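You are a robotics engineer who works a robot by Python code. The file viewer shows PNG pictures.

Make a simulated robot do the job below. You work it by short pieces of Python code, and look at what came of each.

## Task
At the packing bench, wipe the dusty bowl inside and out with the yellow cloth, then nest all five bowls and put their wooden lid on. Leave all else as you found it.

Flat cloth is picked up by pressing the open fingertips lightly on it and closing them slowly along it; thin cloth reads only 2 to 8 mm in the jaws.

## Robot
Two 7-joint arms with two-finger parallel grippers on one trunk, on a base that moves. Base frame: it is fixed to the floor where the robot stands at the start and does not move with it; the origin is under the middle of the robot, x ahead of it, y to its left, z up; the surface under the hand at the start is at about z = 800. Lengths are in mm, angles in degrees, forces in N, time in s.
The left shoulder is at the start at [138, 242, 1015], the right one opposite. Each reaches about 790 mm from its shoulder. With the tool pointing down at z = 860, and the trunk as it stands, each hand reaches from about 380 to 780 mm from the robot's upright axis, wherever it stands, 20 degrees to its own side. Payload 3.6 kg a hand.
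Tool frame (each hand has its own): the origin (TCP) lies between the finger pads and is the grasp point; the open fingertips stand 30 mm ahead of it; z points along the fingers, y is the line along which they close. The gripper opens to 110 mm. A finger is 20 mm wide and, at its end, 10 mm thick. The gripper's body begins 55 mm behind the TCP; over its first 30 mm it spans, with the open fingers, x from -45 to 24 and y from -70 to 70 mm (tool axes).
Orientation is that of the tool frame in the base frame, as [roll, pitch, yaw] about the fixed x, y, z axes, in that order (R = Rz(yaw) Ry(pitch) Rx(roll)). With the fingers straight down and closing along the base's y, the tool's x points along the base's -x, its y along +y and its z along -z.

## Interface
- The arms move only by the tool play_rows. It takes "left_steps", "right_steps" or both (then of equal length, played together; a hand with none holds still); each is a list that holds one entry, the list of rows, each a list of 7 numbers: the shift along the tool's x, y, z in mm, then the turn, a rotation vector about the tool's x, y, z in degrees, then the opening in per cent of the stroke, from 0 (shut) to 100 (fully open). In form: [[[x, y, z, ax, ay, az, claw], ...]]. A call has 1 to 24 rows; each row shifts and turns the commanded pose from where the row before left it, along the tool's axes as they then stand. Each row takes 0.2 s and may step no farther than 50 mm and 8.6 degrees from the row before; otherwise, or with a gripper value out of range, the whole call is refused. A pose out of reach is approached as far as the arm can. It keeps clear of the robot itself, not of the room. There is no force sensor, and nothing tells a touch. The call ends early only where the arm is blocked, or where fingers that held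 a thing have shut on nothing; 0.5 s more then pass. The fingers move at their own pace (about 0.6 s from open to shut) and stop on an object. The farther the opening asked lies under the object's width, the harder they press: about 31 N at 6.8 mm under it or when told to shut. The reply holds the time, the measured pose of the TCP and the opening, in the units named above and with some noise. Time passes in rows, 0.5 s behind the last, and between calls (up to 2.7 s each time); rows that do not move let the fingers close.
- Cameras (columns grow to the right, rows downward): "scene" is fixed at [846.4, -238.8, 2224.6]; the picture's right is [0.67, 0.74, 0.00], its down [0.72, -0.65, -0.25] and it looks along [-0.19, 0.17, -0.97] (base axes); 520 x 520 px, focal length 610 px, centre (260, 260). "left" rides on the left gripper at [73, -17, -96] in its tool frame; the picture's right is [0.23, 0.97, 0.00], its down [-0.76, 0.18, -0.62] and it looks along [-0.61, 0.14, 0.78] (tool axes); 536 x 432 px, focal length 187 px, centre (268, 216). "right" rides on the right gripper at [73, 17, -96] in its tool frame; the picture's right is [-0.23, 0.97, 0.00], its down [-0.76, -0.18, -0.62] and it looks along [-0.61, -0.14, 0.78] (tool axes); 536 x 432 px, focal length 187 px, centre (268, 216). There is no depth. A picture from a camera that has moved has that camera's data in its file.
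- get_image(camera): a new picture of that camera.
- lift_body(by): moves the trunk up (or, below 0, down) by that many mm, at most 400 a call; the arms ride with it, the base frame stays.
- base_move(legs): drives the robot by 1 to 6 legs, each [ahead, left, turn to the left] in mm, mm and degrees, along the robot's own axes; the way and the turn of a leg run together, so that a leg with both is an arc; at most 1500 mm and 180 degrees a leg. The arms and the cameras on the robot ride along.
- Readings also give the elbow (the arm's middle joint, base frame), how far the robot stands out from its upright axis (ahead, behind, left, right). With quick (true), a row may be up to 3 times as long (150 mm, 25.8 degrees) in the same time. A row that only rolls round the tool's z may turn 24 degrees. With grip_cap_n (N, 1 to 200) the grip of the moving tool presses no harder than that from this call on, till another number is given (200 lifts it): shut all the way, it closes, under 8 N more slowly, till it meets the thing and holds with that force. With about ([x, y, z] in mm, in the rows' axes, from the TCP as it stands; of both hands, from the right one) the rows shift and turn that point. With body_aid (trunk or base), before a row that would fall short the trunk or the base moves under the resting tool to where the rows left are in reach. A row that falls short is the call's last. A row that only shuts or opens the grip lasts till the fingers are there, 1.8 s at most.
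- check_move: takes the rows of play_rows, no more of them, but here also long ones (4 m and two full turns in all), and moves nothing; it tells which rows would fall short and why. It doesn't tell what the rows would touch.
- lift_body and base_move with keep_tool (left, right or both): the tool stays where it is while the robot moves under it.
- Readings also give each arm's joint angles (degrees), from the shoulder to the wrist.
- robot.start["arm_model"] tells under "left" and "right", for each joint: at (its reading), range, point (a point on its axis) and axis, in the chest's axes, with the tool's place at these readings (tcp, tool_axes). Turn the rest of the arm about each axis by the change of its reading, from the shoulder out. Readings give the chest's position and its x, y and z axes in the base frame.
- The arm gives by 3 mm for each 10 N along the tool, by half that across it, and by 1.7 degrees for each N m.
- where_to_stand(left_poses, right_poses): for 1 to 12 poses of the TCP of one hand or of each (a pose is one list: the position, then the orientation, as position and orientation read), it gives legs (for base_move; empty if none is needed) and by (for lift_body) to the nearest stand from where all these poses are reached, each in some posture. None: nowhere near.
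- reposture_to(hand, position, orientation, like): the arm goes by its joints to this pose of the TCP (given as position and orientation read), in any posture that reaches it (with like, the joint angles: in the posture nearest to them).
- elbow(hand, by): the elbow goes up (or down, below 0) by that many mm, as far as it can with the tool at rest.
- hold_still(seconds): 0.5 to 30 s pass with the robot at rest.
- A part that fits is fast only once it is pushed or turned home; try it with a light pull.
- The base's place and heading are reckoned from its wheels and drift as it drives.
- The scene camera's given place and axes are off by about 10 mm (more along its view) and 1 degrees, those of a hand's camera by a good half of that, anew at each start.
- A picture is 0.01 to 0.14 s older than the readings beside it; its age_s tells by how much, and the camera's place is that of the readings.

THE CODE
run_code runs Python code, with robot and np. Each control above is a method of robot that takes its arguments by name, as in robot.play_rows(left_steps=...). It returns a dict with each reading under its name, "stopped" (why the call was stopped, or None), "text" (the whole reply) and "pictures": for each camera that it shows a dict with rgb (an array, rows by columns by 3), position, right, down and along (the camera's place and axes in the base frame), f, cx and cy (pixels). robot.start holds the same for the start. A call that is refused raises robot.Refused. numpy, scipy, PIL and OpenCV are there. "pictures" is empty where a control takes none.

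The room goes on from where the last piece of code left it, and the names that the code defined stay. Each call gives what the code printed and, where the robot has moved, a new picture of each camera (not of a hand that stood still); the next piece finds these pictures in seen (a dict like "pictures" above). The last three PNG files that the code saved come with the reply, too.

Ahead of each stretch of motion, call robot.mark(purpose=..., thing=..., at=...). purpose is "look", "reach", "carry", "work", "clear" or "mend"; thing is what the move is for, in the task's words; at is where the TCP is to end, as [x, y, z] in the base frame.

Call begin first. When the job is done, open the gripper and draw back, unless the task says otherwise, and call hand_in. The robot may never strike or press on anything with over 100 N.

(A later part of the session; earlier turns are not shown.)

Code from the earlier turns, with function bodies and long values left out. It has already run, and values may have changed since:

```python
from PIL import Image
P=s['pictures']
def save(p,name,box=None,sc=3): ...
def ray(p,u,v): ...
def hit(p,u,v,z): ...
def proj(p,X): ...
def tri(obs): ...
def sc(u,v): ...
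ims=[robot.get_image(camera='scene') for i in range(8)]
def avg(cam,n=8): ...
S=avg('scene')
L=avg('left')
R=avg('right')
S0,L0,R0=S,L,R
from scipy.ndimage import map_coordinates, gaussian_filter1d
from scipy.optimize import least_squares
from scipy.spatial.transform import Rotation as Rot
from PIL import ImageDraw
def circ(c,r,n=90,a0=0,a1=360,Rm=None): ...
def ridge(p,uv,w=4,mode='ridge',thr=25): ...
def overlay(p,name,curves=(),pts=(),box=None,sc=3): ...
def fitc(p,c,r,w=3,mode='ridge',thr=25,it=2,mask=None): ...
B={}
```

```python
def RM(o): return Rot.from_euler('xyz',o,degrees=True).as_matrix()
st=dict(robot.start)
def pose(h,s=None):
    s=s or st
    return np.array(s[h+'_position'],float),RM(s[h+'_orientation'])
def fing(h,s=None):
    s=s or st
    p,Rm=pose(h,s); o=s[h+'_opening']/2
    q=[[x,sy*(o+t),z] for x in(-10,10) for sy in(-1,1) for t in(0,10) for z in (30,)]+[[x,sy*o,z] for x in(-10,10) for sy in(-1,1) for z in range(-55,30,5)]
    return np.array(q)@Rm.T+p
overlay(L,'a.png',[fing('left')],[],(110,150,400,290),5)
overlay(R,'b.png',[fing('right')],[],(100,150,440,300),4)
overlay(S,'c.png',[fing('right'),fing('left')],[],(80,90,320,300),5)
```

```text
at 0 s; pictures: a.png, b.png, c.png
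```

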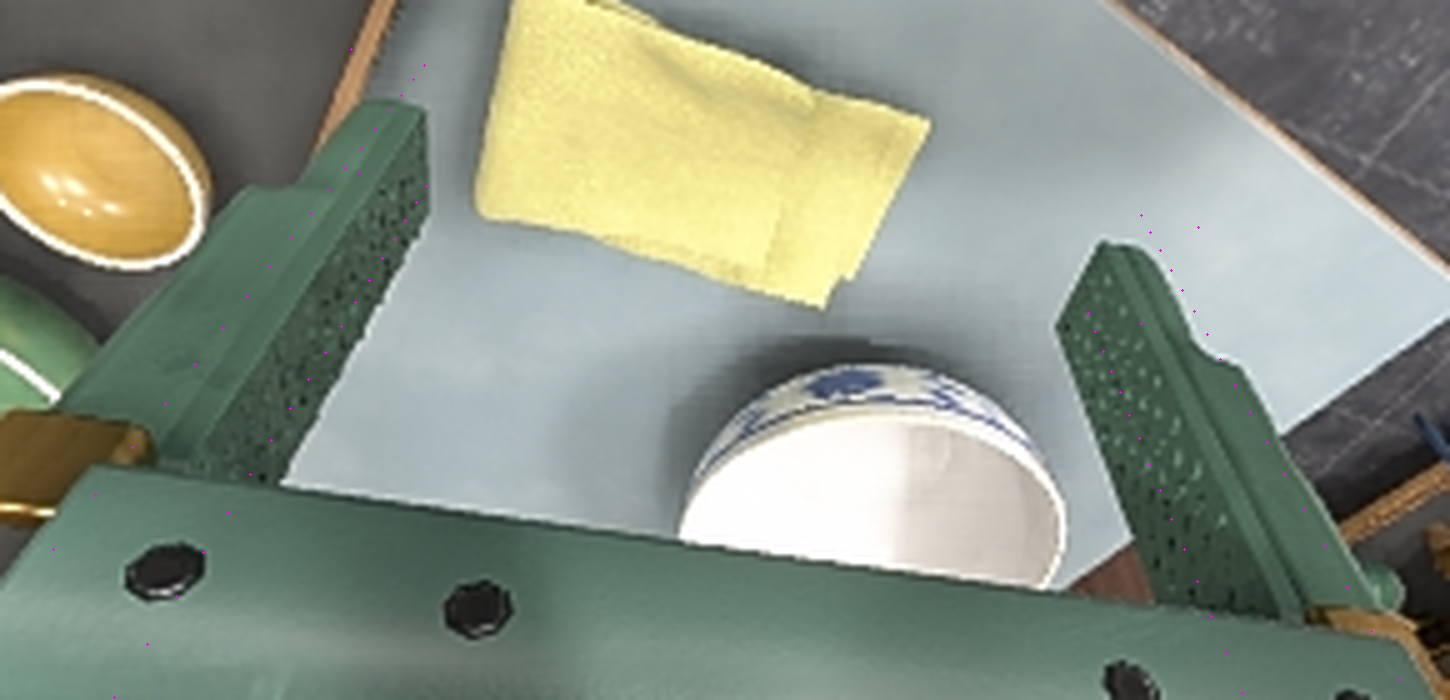

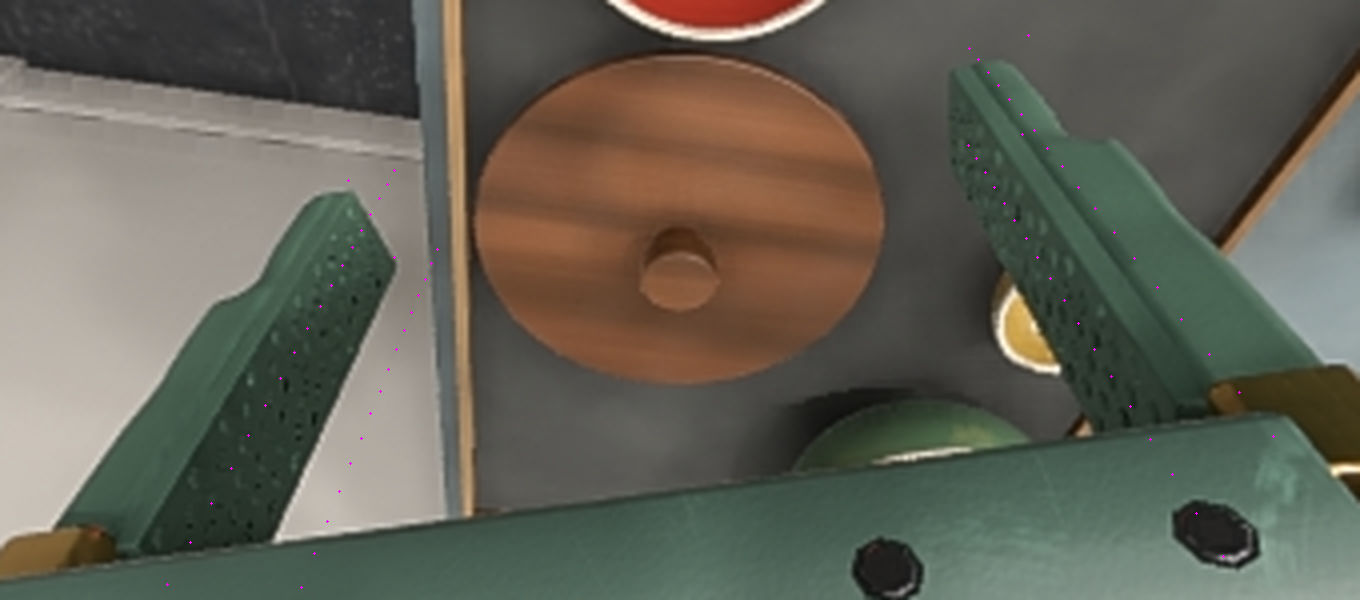

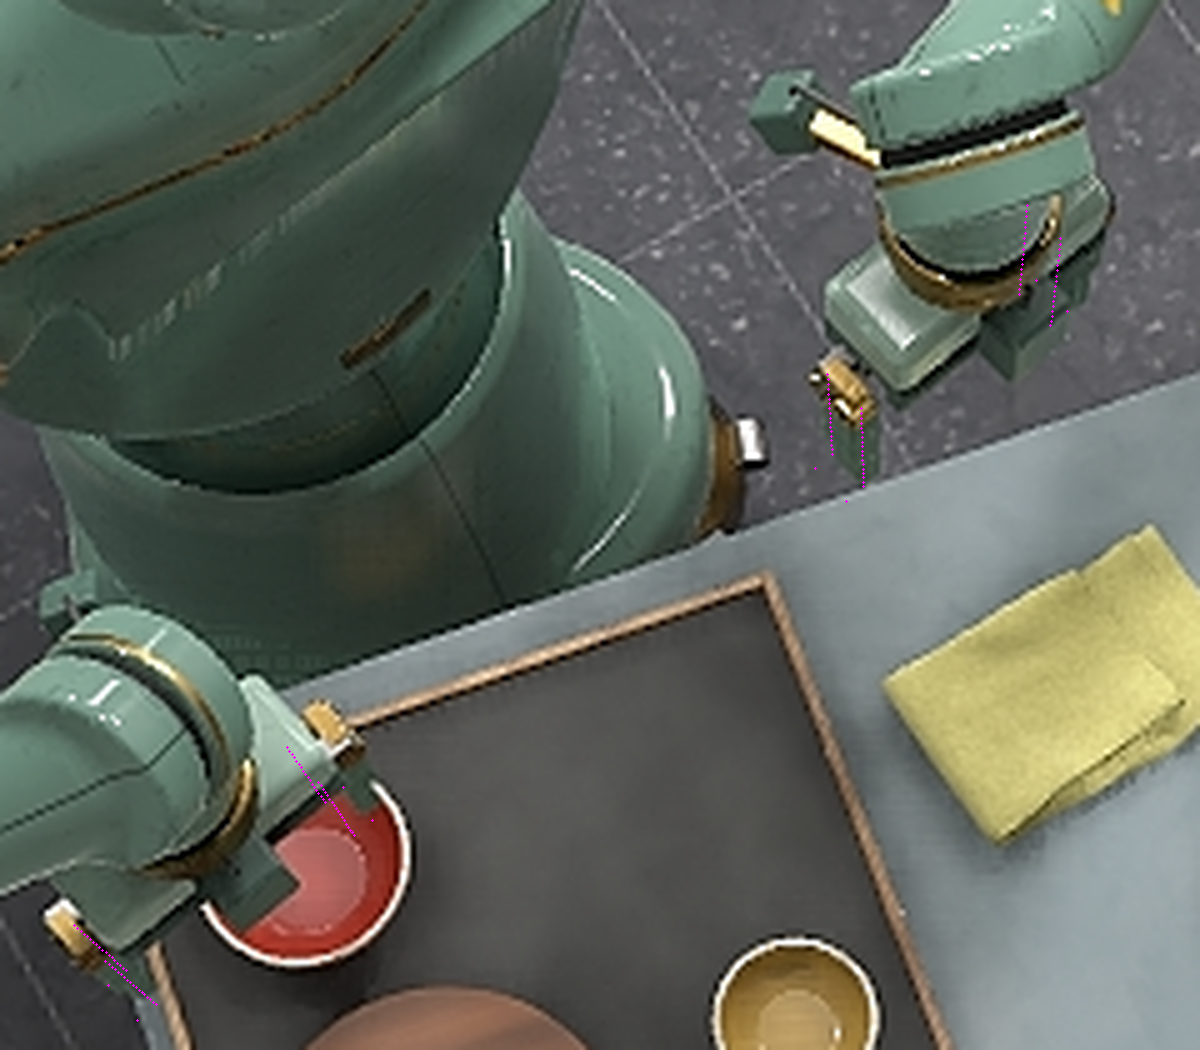

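```python
CAL={'scene':np.zeros(6),'left':np.zeros(6),'right':np.zeros(6)}
def corr(p,d,so=None):
    M=np.stack([p['right'],p['down'],p['along']],1); U,_,V=np.linalg.svd(M); M=U@V
    pos=np.array(p['position'])+M@d[:3]; M=M@Rot.from_rotvec(d[3:],degrees=True).as_matrix()
    if so is not None:
        Z=Rot.from_euler('z',so[2],degrees=True).as_matrix(); pos=Z@pos+[so[0],so[1],0]; M=Z@M
    q=dict(p); q['position']=pos; q['right'],q['down'],q['along']=M.T; return q
def hits(p,uv,z):
    uv=np.atleast_2d(uv)
    d=np.array(p['along'])+np.outer((uv[:,0]-p['cx'])/p['f'],p['right'])+np.outer((uv[:,1]-p['cy'])/p['f'],p['down'])
    return p['position']+d*((z-p['position'][2])/d[:,2])[:,None]
def cres(p,uv,c):
    X=hits(p,uv,c[2]); a=np.arctan2(X[:,1]-c[1],X[:,0]-c[0])
    f=lambda a:proj(p,np.stack([c[0]+c[3]*np.cos(a),c[1]+c[3]*np.sin(a),c[2]+0*a],1))
    q=f(a); t=f(a+.01)-q; t/=np.linalg.norm(t,axis=1)[:,None]
    return (uv-q)[:,0]*t[:,1]-(uv-q)[:,1]*t[:,0]
CI={n:np.r_[b[0],b[1]] for n,b in B.items()}
PT={'tray1':np.array([433.,46,814]),'tray0':np.array([305.,-270,814]),'tc1':np.array([571.,479,800]),'cl1':np.array([511.,51,809]),'cl2':np.array([608.,38,810]),'cl3':np.array([530.,200,803])}
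CO=[];PO=[];KO=[]   # circle obs, point obs, known-point obs: (cam,pic,stand,name,uv,sigma)
for n,b in B.items(): CO.append(('scene',S0,0,n,b[2],0.3))
def addc(cam,p,stand,n,c,r,mask=None,**k):
    c,r,uv,sd=fitc(corr(p,CAL[cam],SO.get(stand)),c,r,mask=mask,**k); print(cam,n,c,round(r,1),len(uv),round(sd,2)); CO.append((cam,p,stand,n,uv,0.4)); return uv
SO={}
u1=addc('left',L0,0,'yellow',(609,-88,840),36.5)
u2=addc('left',L0,0,'green',(722,-166,870),71.5,mask=lambda u,v:(u<95 or v<230))
u3=addc('left',L0,0,'lid',(556,-258,818),87,mode='edge',thr=6,w=5)
u4=addc('right',R0,0,'red',(401,-222,850),48.5,w=6)
u5=addc('right',R0,0,'lid',(550,-268,818),87,mode='edge',thr=6,w=3,mask=lambda u,v:u>224 and not (v<168 and 255<u<300))
PO+=[('scene',S0,0,'tray1',sc(432,225),.7),('left',L0,0,'tray1',(646/3,262/3),.7),('right',R0,0,'tray1',(150+1087/3,238/3),1.),
('scene',S0,0,'tc1',sc(918,25),.7),('left',L0,0,'tc1',(1214/3,627/3),.8),
('scene',S0,0,'cl1',(245+82/7,180+325/7),1.),('left',L0,0,'cl1',(646/3,431/3),1.),('right',R0,0,'cl1',(150+987/3,434/3),1.5),
('scene',S0,0,'cl2',(245+243/7,180+550/7),1.),('left',L0,0,'cl2',(617/3,578/3),1.),('right',R0,0,'cl2',(150+888/3,612/3),1.5),
('scene',S0,0,'cl3',(245+456/7,180+104/7),.7),('left',L0,0,'cl3',(110+931/5,150+122/5),.7)]
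def tipobs(h,p,s,uvs,stand):
    pp,Rm=pose(h,s);o=s[h+'_opening']/2
    for q,uv in zip([(10,-o,30),(-10,-o,30),(10,o,30),(-10,o,30)],uvs):
        KO.append((h,p,stand,pp+Rm@np.array(q),uv,1.2))
tipobs('left',L0,st,[(110+u/5,150+v/5) for u,v in[(425,106),(430,212),(1103,240),(1056,326)]],0)
tipobs('right',R0,st,[(100+u/4,150+v/4) for u,v in[(353,192),(397,264),(950,70),(950,170)]],0)
PRI={'tc1':(800,4)}; CPRI={'white':(885,30),'dusty':(862,10)}
def bundle(verbose=True):
    cn=list(CAL);ci=list(CI);pt=list(PT);so=list(SO)
    x0=np.concatenate([CAL[k] for k in cn]+[CI[k] for k in ci]+[PT[k] for k in pt]+[SO[k] for k in so])
    def un(x):
        i=0;o=[]
        for ks,n in((cn,6),(ci,4),(pt,3),(so,3)):
            d={}
            for k in ks: d[k]=x[i:i+n];i+=n
            o.append(d)
        return o
    def res(x,rep=False):
        ca,c,p_,s_=un(x); r=[]
        for k in cn: r.append(ca[k]/(np.array([10,10,15,1,1,1]) if k=='scene' else np.array([5,5,6,.6,.6,.6])))
        for k in so: r.append(s_[k]/np.array([15,15,1.5]))
        for k,(z,sg) in PRI.items(): r.append([(p_[k][2]-z)/sg])
        for k,(z,sg) in CPRI.items(): r.append([(c[k][2]-z)/sg])
        r.append((x-x0)*1e-3)
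        for cam,p,sd,n,uv,sg in CO:
            e=cres(corr(p,ca[cam],s_.get(sd)),uv,c[n]); r.append(e/sg*np.sqrt(min(1,12/len(uv))))
            if rep: print(' ',cam,sd,n,len(uv),round(float(np.sqrt((e**2).mean())),2),end=';')
        for cam,p,sd,n,uv,sg in PO:
            e=proj(corr(p,ca[cam],s_.get(sd)),p_[n])-uv; r.append(e/sg)
            if rep: print(' ',cam,n,e,end=';')
        for cam,p,sd,X,uv,sg in KO:
            e=proj(corr(p,ca[cam],s_.get(sd) if cam=='scene' else None),X)-uv; r.append(e/sg)
            if rep: print(' ',cam,'known',e,end=';')
        return np.concatenate(r)
    f=least_squares(res,x0,loss='soft_l1',f_scale=2)
    ca,c,p_,s_=un(f.x); CAL.update(ca);CI.update(c);PT.update(p_);SO.update(s_)
    sd=un(np.sqrt(np.diag(np.linalg.pinv(f.jac.T@f.jac))))
    if verbose: res(f.x,True); print()
    for d,e in zip((CAL,CI,PT,SO),sd):
        for k in d: print(k,np.round(d[k],2),'+-',e[k])
bundle()
C=lambda cam,p,stand=None:corr(p,CAL[cam],SO.get(0 if cam=='scene' else stand))
cc=lambda:[circ(c[:3],c[3]) for c in CI.values()]
overlay(C('left',L0),'b.png',cc(),[u1,u2,u3],(0,0,420,300))
overlay(C('right',R0),'c.png',cc(),[u4,u5],(150,0,536,300))
```

```text
left yellow [611.1 -90.4 840. ] 35.4 90 0.17
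left green [ 724. -164.  870.] 70.4 57 0.37
left lid [ 558.1 -258.2  818. ] 86.2 48 0.52
right red [ 401.  -222.5  850. ] 48.5 90 0.07
right lid [ 550.9 -268.2  818. ] 88.0 68 0.4
  scene 0 white 48 0.1;  scene 0 dusty 90 0.07;  scene 0 green 90 0.06;  scene 0 yellow 90 0.07;  scene 0 red 55 0.09;  scene 0 lid 84 0.18;  left 0 yellow 90 0.09;  left 0 green 57 0.1;  left 0 lid 48 0.22;  right 0 red 90 0.07;  right 0 lid 68 0.18;  scene tray1 [ 0.2 -0.8];  left tray1 [-0.3  0.4];  right tray1 [-0.4 -0.6];  scene tc1 [-0.2  0.2];  left tc1 [0.3 0.3];  scene cl1 [0.1 0.4];  left cl1 [ 0.2 -0.7];  right cl1 [0.3 1. ];  scene cl2 [0.2 0.5];  left cl2 [ 0.  -0.9];  right cl2 [0.6 1. ];  scene cl3 [-0.1  0.1];  left cl3 [0.1 0. ];  left known [ 0.3 -0.3];  left known [-0.3  0.7];  left known [-0.  -0.7];  left known [0.  0.3];  right known [ 0.  -0.5];  right known [0.7 1.5];  right known [-0.1 -0.4];  right known [-0.3 -0.6];
scene [ 2.8  1.5 12.1 -0.1 -0.4 -0.7] +- [6.7 8.4 5.1 0.3 0.3 0.2]
left [ 1.9 -3.2 -8.9 -0.1  0.3  0.6] +- [0.7 0.9 1.2 0.3 0.2 0.2]
right [ 5.1 -5.1  5.5 -0.2  0.3 -0.3] +- [0.9 0.9 1.  0.3 0.3 0.2]
white [712.8 218.3 885.   82.8] +- [ 3.9 10.4 30.   1.9]
dusty [1032.5  180.2  862.    59.7] +- [ 3.5  4.1 10.   0.6]
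green [ 724.6 -171.5  863.3   72.2] +- [1.8 1.3 1.7 0.3]
yellow [608.1 -94.1 834.   36.3] +- [1.4 0.9 1.6 0.2]
red [ 402.  -217.   844.1   48.2] +- [0.9 0.7 1.6 0.3]
lid [ 550.5 -261.3  814.1   87. ] +- [1.3 1.  1.8 0.4]
tray1 [429.2  44.9 810.2] +- [1.1 1.1 2.4]
tray0 [ 305. -270.  814.] +- [1000. 1000. 1000.]
tc1 [563.9 466.5 797.6] +- [2.6 3.4 3.1]
cl1 [507.8  48.7 805.6] +- [1.7 1.5 3. ]
cl2 [605.4  35.8 810.9] +- [2.2 1.6 3.2]
cl3 [533.  200.4 805.3] +- [2.  1.9 4.1]
at 0 s; pictures: b.png, c.png
```

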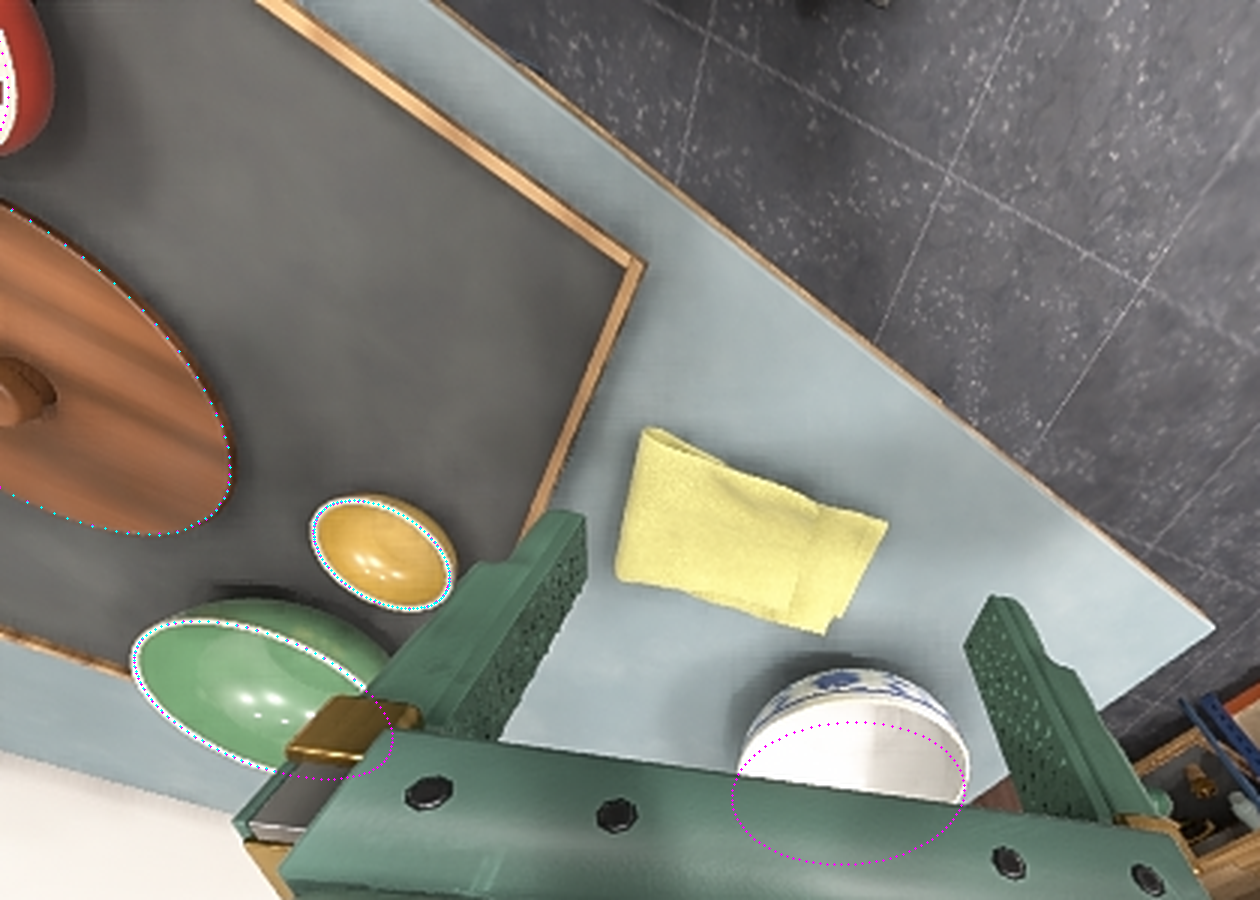

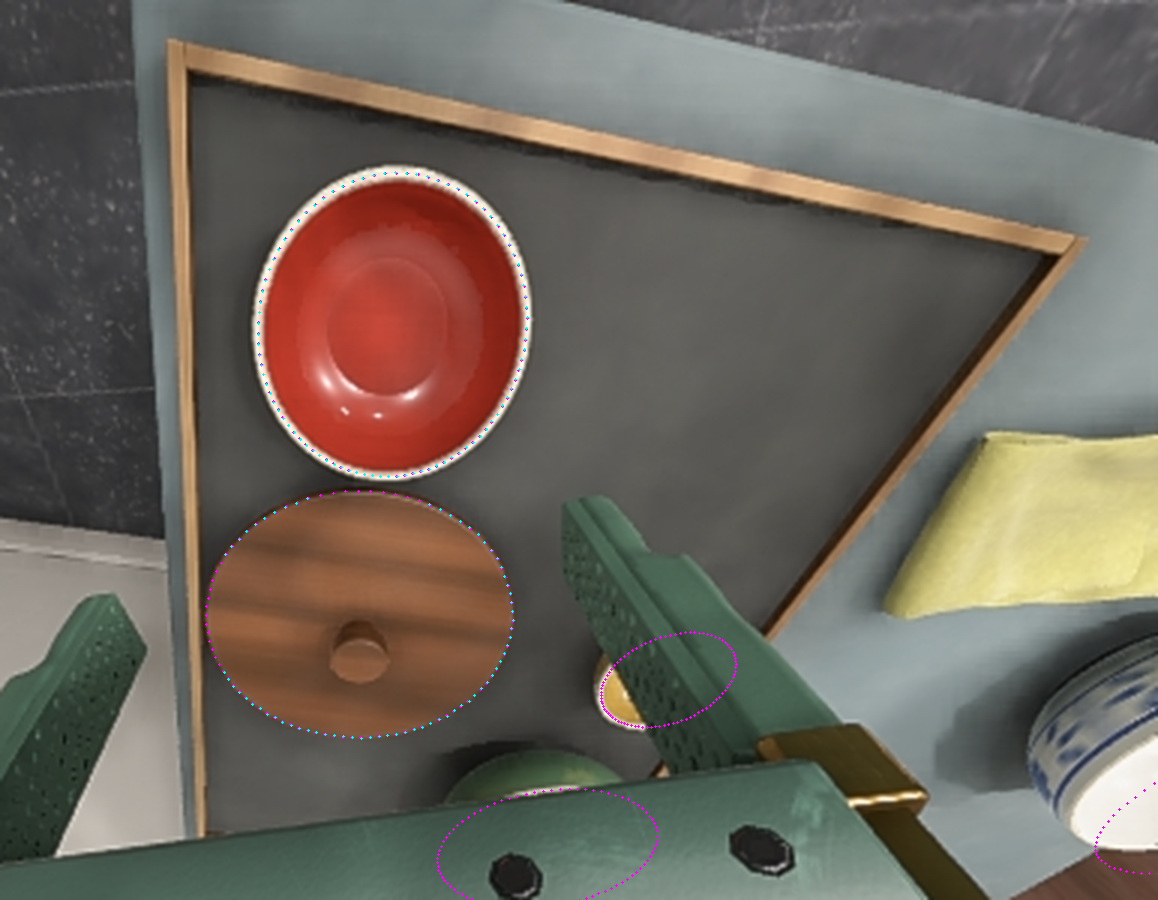

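```python
CO.append(('left',L0,0,'white',np.array([(110+u/5,150+v/5) for u,v in[(1063,530),(1058,500),(1040,470),(1000,440),(950,417),(900,410),(1056,570)]]),0.6))
CPRI['dusty']=(851,4)
bundle(False)
AM=robot.start['arm_model']
def chest(s=None):
    s=s or st
    M=np.array(s['chest axes']).T; U,_,V=np.linalg.svd(M)
    return np.array(s['chest position'],float),U@V
def rv(a,t):
    K=np.array([[0,-a[2],a[1]],[a[2],0,-a[0]],[-a[1],a[0],0]]); return np.eye(3)+np.sin(t)*K+(1-np.cos(t))*K@K
for h in AM:
    AM[h]['A']=np.array(AM[h]['axis']);AM[h]['A']/=np.linalg.norm(AM[h]['A'],axis=1)[:,None];AM[h]['P']=np.array(AM[h]['point'])
def fk(h,q,ch=None,full=False):
    m=AM[h]; cp,cR=ch or chest(); Rm=cR.copy(); t=cp.copy(); pts=[];axs=[]
    for i in range(7):
        pts.append(Rm@m['P'][i]+t);axs.append(Rm@m['A'][i])
        r=rv(m['A'][i],np.radians(q[i]-m['at'][i])); t=t+Rm@(m['P'][i]-r@m['P'][i]); Rm=Rm@r
    p=Rm@np.array(m['tcp'])+t; Ro=Rm@np.array(m['tool_axes']).T
    return (p,Ro,np.array(pts),np.array(axs)) if full else (p,Ro)
for h in AM:
    p,Ro,pts,axs=fk(h,st[h+'_joint angles'],full=True); print(p,Ro.round(2),pts,axs.round(2),sep='\n')
Sc=C('scene',S0)
e1=hit(Sc,*sc(918,26),800);e2=hit(Sc,*sc(140,295),800);e3=hit(Sc,*sc(1272,793),800)
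V=(e1-e2)/np.linalg.norm(e1-e2);U=np.array([V[1],-V[0],0]);print(U,V,np.degrees(np.arctan2(U[1],U[0])),e1@U,e1@V,e3@U,e3@V)
for n,c in CI.items(): print(n,round(c[:3]@U),round(c[:3]@V))
def eul(Rm): return Rot.from_matrix(Rm).as_euler('xyz',degrees=True)
def frame(z,y):
    z=np.array(z,float);z/=np.linalg.norm(z);y=np.array(y,float);y-=z*(y@z);y/=np.linalg.norm(y);return np.stack([np.cross(y,z),y,z],1)
Z=np.array([0,0,1.])
g=CI['dusty'][:3]-60*U+5*Z
for sg in(1,-1):
  print(robot.where_to_stand(left_poses=[list(g)+list(eul(frame(-Z+0.35*U,sg*U)))],right_poses=[[560,110,830,180,0,180],[550,-261,840,180,0,160],[712,224,920,180,0,180]])['text'])
save(S0,'a.png',None,2)
save(L0,'b.png',None,2)
```

```text
scene [ 4.   2.7 14.  -0.1 -0.4 -0.6] +- [6.5 8.1 5.  0.3 0.3 0.2]
left [ 2.  -2.9 -8.9 -0.   0.3  0.6] +- [0.7 0.9 1.1 0.3 0.2 0.2]
right [ 5.2 -5.1  5.5 -0.2  0.2 -0.3] +- [0.9 0.9 1.  0.3 0.3 0.2]
white [710.6 224.2 864.5  84. ] +- [2.2 1.6 2.1 0.5]
dusty [1033.2  182.5  851.    60.1] +- [3.3 2.7 4.  0.4]
green [ 724.2 -171.7  863.4   72.1] +- [1.8 1.3 1.6 0.3]
yellow [607.9 -94.3 834.   36.3] +- [1.4 0.9 1.5 0.2]
red [ 402.  -217.1  844.3   48.2] +- [0.9 0.7 1.6 0.3]
lid [ 550.2 -261.3  814.4   86.9] +- [1.3 1.  1.7 0.4]
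tray1 [429.   44.6 810.1] +- [1.1 1.1 2.4]
tray0 [ 305. -270.  814.] +- [1000. 1000. 1000.]
tc1 [563.6 465.8 797.5] +- [2.6 3.4 3.2]
cl1 [507.6  48.4 805.5] +- [1.7 1.5 3. ]
cl2 [605.1  35.5 810.8] +- [2.2 1.6 3.1]
cl3 [532.9 200.1 804.8] +- [2.  1.9 4. ]
[ 470.1  127.1 1028.6]
[[-1. -0.  0.]
 [-0.  1. -0.]
 [-0. -0. -1.]]
[[ 137.5  174.2 1015. ]
 [ 137.5  242.3 1015. ]
 [ 200.5  294.5 1060.6]
 [ 362.   392.2 1174.2]
 [ 412.1  313.3 1199. ]
 [ 469.7  127.1 1218.5]
 [ 469.8  127.2 1163.6]]
[[ 0.  -1.  -0. ]
 [-0.6  0.   0.8]
 [-0.7 -0.6 -0.5]
 [ 0.5  0.1 -0.8]
 [-0.3  0.9 -0.1]
 [-0.8  0.3  0.5]
 [-0.   0.   1. ]]
[ 427.5 -242.8  982.5]
[[-1. -0.  0.]
 [-0.  1. -0.]
 [-0. -0. -1.]]
[[ 137.5 -173.1 1015. ]
 [ 137.5 -241.1 1015. ]
 [ 183.5 -321.  1031.4]
 [ 312.  -492.5 1082.8]
 [ 365.2 -420.7 1119.4]
 [ 427.5 -242.7 1172.5]
 [ 427.5 -242.8 1117.4]]
[[ 0.  -1.  -0. ]
 [ 0.3 -0.  -0.9]
 [ 0.5 -0.8  0.2]
 [-0.5 -0.1  0.9]
 [ 0.3  0.9  0.3]
 [-0.3  0.8 -0.5]
 [ 0.  -0.  -1. ]]
[ 0.9 -0.4  0. ] [0.4 0.9 0. ] -21.43854401218112 356.26666398748216 638.6956226537505 1024.9395097138981 639.5415447040517
white 579 468
dusty 895 547
green 737 105
yellow 600 134
red 453 -55
lid 608 -42
legs: [[300.0, 450.0, 0.0], [0.0, 0.0, -30.0]]
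by: 0.0
legs: [[300.0, 450.0, 0.0], [0.0, 0.0, -30.0]]
by: 0.0
at 0 s; pictures: scene, a.png, b.png
```

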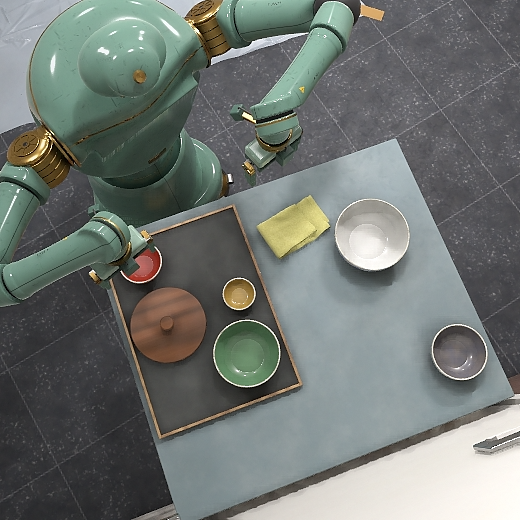

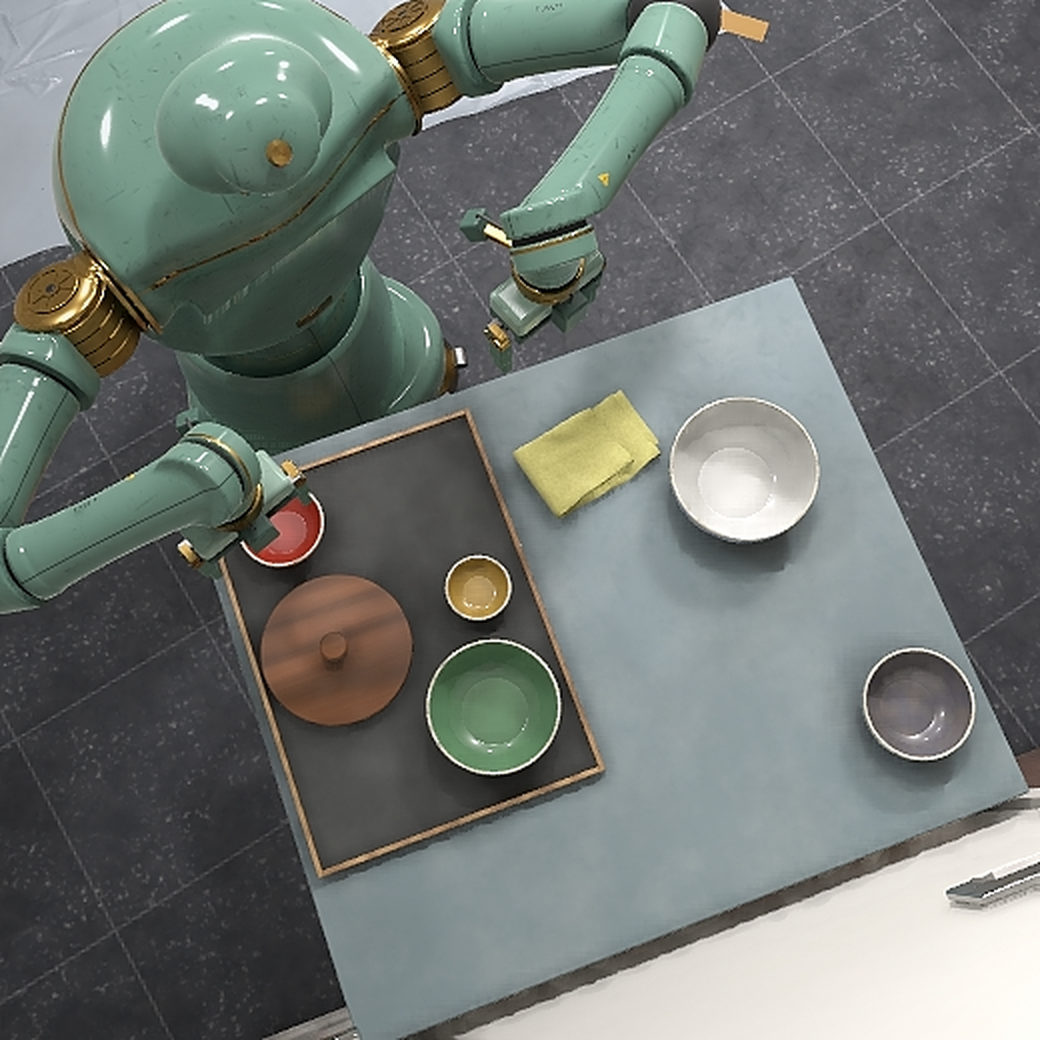

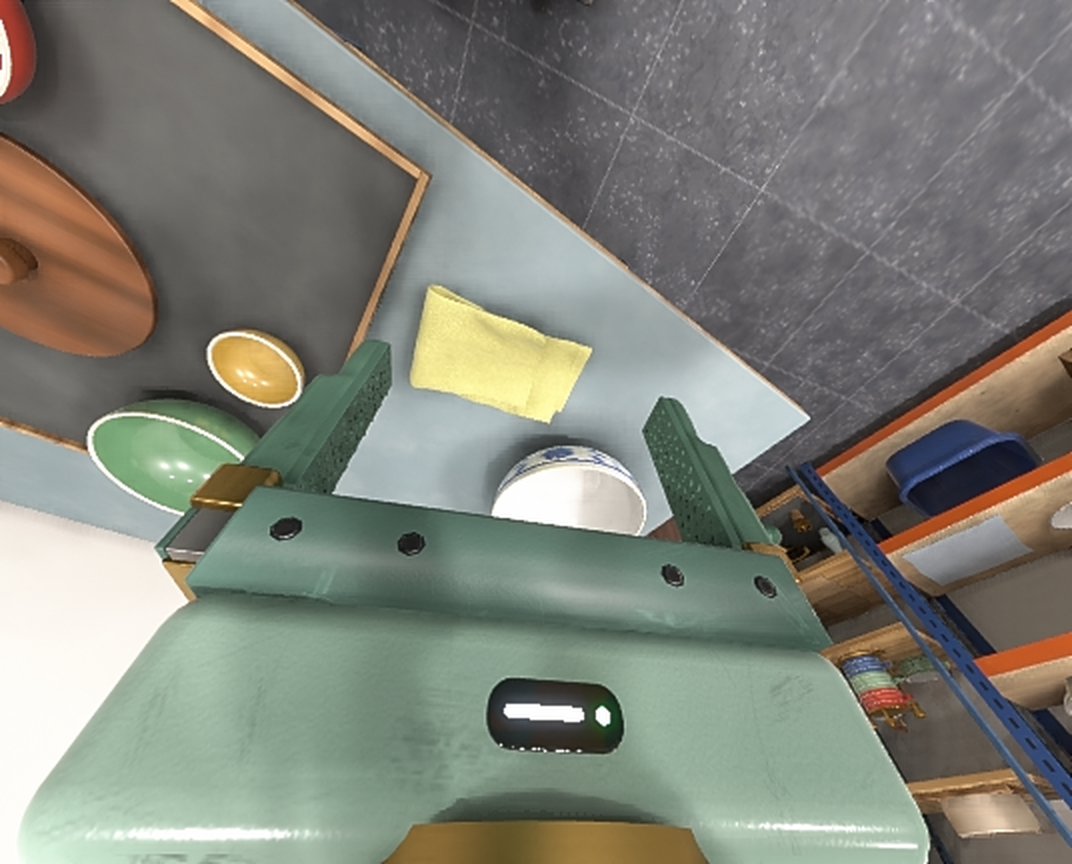

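```python
Lc=C('left',L0)
uvw=lambda X:np.array([X@U,X@V,X[2]])
for q in[(395,235),(536,148),(176,22),(313,133),(290,2)]: print('floor',uvw(hit(Lc,*q,0)))
for q,z in [((180,130),950),((222,175),150),((203,180),600),((232,180),80)]: print('robot',hit(Sc,*q,z))
def ik(h,p,Rm,q0,ch=None,it=60,gain=0.15):
    q=np.array(q0,float); rg=np.array(AM[h]['range']); mid=rg.mean(1); hw=(rg[:,1]-rg[:,0])/2
    for k in range(it):
        pp,Ro,pts,axs=fk(h,q,ch,True)
        e=np.r_[(p-pp)/300,Rot.from_matrix(Rm@Ro.T).as_rotvec()]
        if k>3 and np.linalg.norm(e)<1e-3: break
        J=np.vstack([np.cross(axs,pp-pts).T/300,axs.T])
        w=np.ones(7)
        for rep in range(3):
            Jw=J*w; Ji=Jw.T@np.linalg.inv(Jw@Jw.T+1e-3*np.eye(6))
            x=(q-mid)/hw; n=-gain*x**7*(k<3)
            dq=Ji@e+w*((np.eye(7)-Ji@Jw)@n)
            dq*=min(1,.25/max(1e-9,abs(dq).max())); qn=q+np.degrees(dq)
            bad=((qn<rg[:,0]+1)&(dq<0))|((qn>rg[:,1]-1)&(dq>0))
            if not bad.any():break
            w[bad]=0
        q=np.clip(qn,rg[:,0],rg[:,1])
    return q,np.linalg.norm(e)*300
def interp(a,b,n):
    r=Rot.from_matrix(a[1].T@b[1]).as_rotvec()
    return [(a[0]+(b[0]-a[0])*t,a[1]@Rot.from_rotvec(r*t).as_matrix()) for t in np.arange(1,n+1)/n]
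def trace(h,poses,q=None,ch=None,n=10,names=None):
    q=np.array(st[h+'_joint angles']) if q is None else q; a=fk(h,q,ch); a=(a[0],Rot.from_matrix(a[1]).as_matrix())
    for i,b in enumerate(poses):
        b=(np.array(b[0],float),b[1]); m=0
        for p,Rm in interp(a,b,n):
            q,e=ik(h,p,Rm,q,ch); m=max(m,e)
        print(h,names[i] if names else i,q.round(),'err',round(m,1),'elbow',fk(h,q,ch,True)[2][3].round()); a=b
    return q
Rx=lambda a:Rot.from_euler('x',a,degrees=True).as_matrix()
Ry=lambda a:Rot.from_euler('y',a,degrees=True).as_matrix()
Rz=lambda a:Rot.from_euler('z',a,degrees=True).as_matrix()
D=frame(-Z,[0,1,0])
G=Rx(-20)@D
print(G[:,2])
trace('left',[((740,207,920),Rz(90)@G),((765,207,855),Rz(90)@G),((600,50,855),G),((560,60,1050),Rx(-70)@G),((560,60,1000),Rx(-115)@G),((560,60,1000),Rx(-150)@G)])
print()
trace('left',[((740,207,920),Rz(90)@G),((765,207,855),Rz(90)@G),((600,50,855),G),((560,60,1050),Rx(-70)@G)]+[((560,60,1000),Rx(-70)@G@Rz(a)) for a in (-60,-120,0,60,120,180,240)])
print()
trace('right',[((410,-30,900),Rz(13)@D),((410,-30,830),Rz(13)@D),((600,-20,860),Rx(35)@D),((600,-20,860),Rx(35)@Rz(90)@D),((560,-20,1000),Rx(90)@Rz(90)@D),((509,128,900),Rz(20)@D),((538,-382,830),Rz(0)@D),((383,-395,850),Rz(0)@D)])
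```

```text
floor [ 629.4 1772.4    0. ]
floor [-283.7 1813.5    0. ]
floor [ 413.9 -151.7    0. ]
floor [415.8 632.1   0. ]
floor [ 97.3 210.2   0. ]
robot [256.1  41.3 950. ]
robot [118.  216.7 150. ]
robot [253.4  68.1 600. ]
robot [133.2 246.9  80. ]
[ 0.  -0.3 -0.9]
left 0 [ 124.   25. -103.   62.  119.  -89.  153.] err 0.0 elbow [ 423.  350. 1085.]
left 1 [115.  21. -98.  53. 111. -84. 147.] err 0.0 elbow [ 438.  329. 1039.]
left 2 [106.  25. -81.  86. 125. -95.  88.] err 0.0 elbow [ 432.  349. 1001.]
left 3 [ 75.  33. -33. 102. 140. -66.  66.] err 0.0 elbow [375. 399. 884.]
left 4 [ 45.  -6.  -3.  94. 148. -80.  43.] err 0.0 elbow [296. 210. 747.]
left 5 [ 39. -21.  -0.  92. 162. -78.  29.] err 42.8 elbow [263. 128. 751.]

left 0 [ 124.   25. -103.   62.  119.  -89.  153.] err 0.0 elbow [ 423.  350. 1085.]
left 1 [115.  21. -98.  53. 111. -84. 147.] err 0.0 elbow [ 438.  329. 1039.]
left 2 [106.  25. -81.  86. 125. -95.  88.] err 0.0 elbow [ 432.  349. 1001.]
left 3 [ 75.  33. -33. 102. 140. -66.  66.] err 0.0 elbow [375. 399. 884.]
left 4 [ 68.  33. -33. 102. 139. -66. 119.] err 0.0 elbow [358. 398. 855.]
left 5 [ 78.  42. -49. 102. 152. -54. 165.] err 0.0 elbow [359. 433. 902.]
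left 6 [ 61.  19. -16. 102. 131. -84.  73.] err 0.0 elbow [357. 337. 813.]
left 7 [ 59.   9.  -6. 102. 127. -99.  21.] err 0.0 elbow [358. 286. 796.]
left 8 [  59.    4.   -2.  102.  127. -106.  -35.] err 0.0 elbow [358. 262. 793.]
left 9 [  59.    2.   -0.  102.  127. -108.  -94.] err 0.0 elbow [358. 253. 793.]
left 10 [  59.   -3.    4.  102.  127. -115. -150.] err 0.0 elbow [358. 230. 793.]

right 0 [ 124.   20.  -90.  120. -109.  106. -127.] err 0.0 elbow [ 431. -319. 1094.]
right 1 [ 121.   19. -100.  122. -112.   95. -120.] err 0.0 elbow [ 437. -314. 1071.]
right 2 [ 107.   28.  -87.   87.  -93.   74. -146.] err 0.0 elbow [ 427. -361. 1005.]
right 3 [ 140.   19. -136.  112. -104.   12. -164.] err 159.4 elbow [ 406. -326. 1152.]
right 4 [ 128.   40. -118.  102. -132.  -44. -109.] err 0.0 elbow [ 383. -423. 1084.]
right 5 [ 165.  -13. -146.   88. -155.  -62.   27.] err 113.5 elbow [ 329. -155. 1248.]
right 6 [ 114.   23. -147.   10. -163. -131.   31.] err 183.1 elbow [ 432. -348. 1015.]
right 7 [ 115.   35. -139.   10. -162. -148.   32.] err 267.0 elbow [ 404. -406. 1018.]
at 0 s; pictures: none, as the robot has not moved
```

```python
tgt=75*U+345*V; th=-21.4
d=Rz(-th/2)@(tgt-np.array([0.7,1.6,0]))/np.sinc(th/360)
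robot.mark(purpose='reach',thing='dusty bowl',at=[float(x) for x in (CI['dusty'][:3]-60*U+5*Z)])
st=robot.base_move(legs=[[float(d[0]),float(d[1]),th+0.1]])
print(tgt,st['text'])
```

```text
[195.9 293.7   0. ] t: 2.9
left_position: [677.4, 237.6, 1027.2]
left_orientation: [180.0, -0.1, 158.7]
left_opening: 110.0
left_joint angles: [145.2, 33.9, -95.6, 106.5, 162.2, -117.7, 112.4]
left_elbow: [672.8, 525.6, 1172.8]
right_position: [503.5, -91.6, 983.1]
right_orientation: [-179.9, -0.1, 158.7]
right_opening: 110.0
right_joint angles: [129.0, 58.6, -79.6, 124.8, -115.0, 134.1, -159.0]
right_elbow: [303.2, -284.9, 1083.7]
trunk travel left (down, up): [-135.0, 628.0]
robot x, y, heading: [193.2, 293.3, -21.6]
stands out: [528.0, 301.0, 454.0, 558.0]
chest position: [304.6, 247.4, 1021.7]
chest axes: [[0.8784, -0.3434, -0.3325], [0.364, 0.9314, -0.0003], [0.3098, -0.1208, 0.9431]]
at 3 s; pictures: scene, right, left
```

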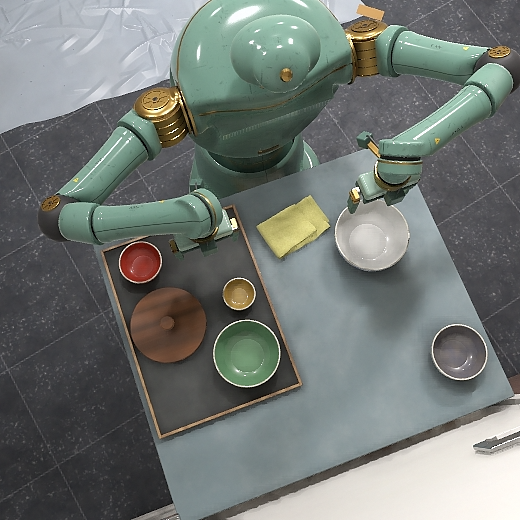

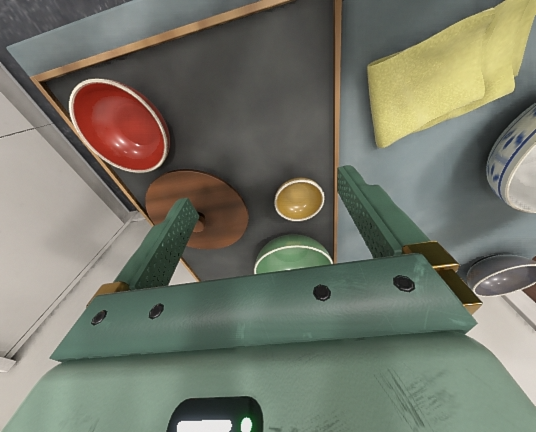

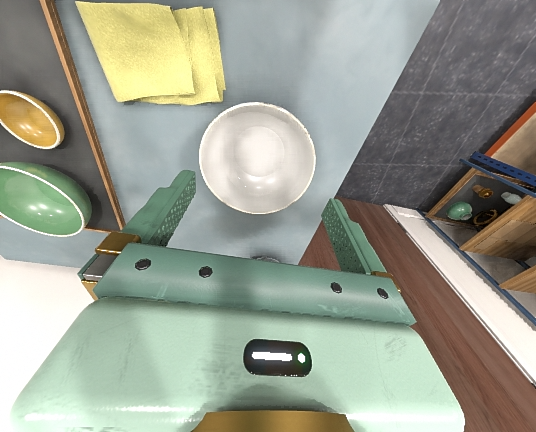

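```python
S1=avg('scene',5);L1=avg('left',5);R1=avg('right',5)
SO[0]=np.zeros(3)
def auto(cam,p,n,mask=None,stand=1,**k):
    k.setdefault('w',5)
    return addc(cam,p,0 if cam=='scene' else stand,n,CI[n][:3],CI[n][3],mask,**k)
ur=[auto('right',R1,'red'),auto('right',R1,'yellow'),auto('right',R1,'green',lambda u,v:v<262),auto('right',R1,'dusty',lambda u,v:u>478,thr=15),auto('right',R1,'lid',lambda u,v:(u>195 or v<215) and u>153,mode='edge',thr=6,w=3)]
ul=[auto('left',L1,'yellow'),auto('left',L1,'green'),auto('left',L1,'white',thr=8)]
auto('scene',S1,'red',w=3)
bundle(False)
overlay(C('left',L1),'b.png',cc(),ul,(0,0,350,280),4)
overlay(C('right',R1),'c.png',cc(),ur,(30,0,536,310))
save(R1,'a.png',(340,0,536,310),5)
```

```text
right red [ 398.9 -216.5  844.3] 48.1 90 0.22
right yellow [604.8 -95.3 834. ] 36.2 90 0.15
right green [ 720.6 -173.4  863.4] 72.4 32 0.22
right dusty [1019.1  174.4  851. ] 59.9 24 0.42
right lid [ 546.4 -260.5  814.4] 86.2 60 0.41
left yellow [606.7 -93.  834. ] 36.2 67 0.17
left green [ 722.  -170.4  863.4] 71.5 62 0.22
left white [712.2 221.9 864.5] 84.2 79 0.29
scene red [ 402.  -217.1  844.3] 48.3 89 0.18
scene [ 3.   5.1 15.1 -0.  -0.4 -0.4] +- [5.1 7.2 3.2 0.3 0.2 0.2]
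left [ 2.5 -2.1 -9.2  0.3  0.1  0.5] +- [0.6 0.6 1.1 0.1 0.2 0.1]
right [ 5.6 -5.2  5.2 -0.2  0.1 -0.3] +- [0.6 0.7 1.  0.2 0.1 0.1]
white [711.4 221.8 863.9  84.3] +- [1.  0.6 1.5 0.4]
dusty [1033.8  179.1  844.3   60.4] +- [1.7 1.5 1.7 0.3]
green [ 721.1 -173.6  862.9   72.2] +- [1.1 0.9 1.2 0.2]
yellow [605.4 -95.5 833.4  36.4] +- [0.8 0.7 1.2 0.1]
red [ 399.  -215.8  845.9   48. ] +- [0.9 1.  1.2 0.2]
lid [ 546.3 -261.2  815.3   86.7] +- [1.  1.  1.3 0.3]
tray1 [427.6  45.2 809.9] +- [1.  1.1 1.8]
tray0 [ 305. -270.  814.] +- [1000. 1000. 1000.]
tc1 [565.7 466.1 795.6] +- [1.9 2.7 3.1]
cl1 [506.1  48.5 805.2] +- [1.4 1.4 2.5]
cl2 [603.6  34.8 810.5] +- [1.8 1.4 2.7]
cl3 [532.8 200.5 802.7] +- [1.5 1.5 3.7]
0 [-1.3  4.4 -0.4] +- [0.6 1.  0.1]
at 3 s; pictures: b.png, c.png, a.png
```

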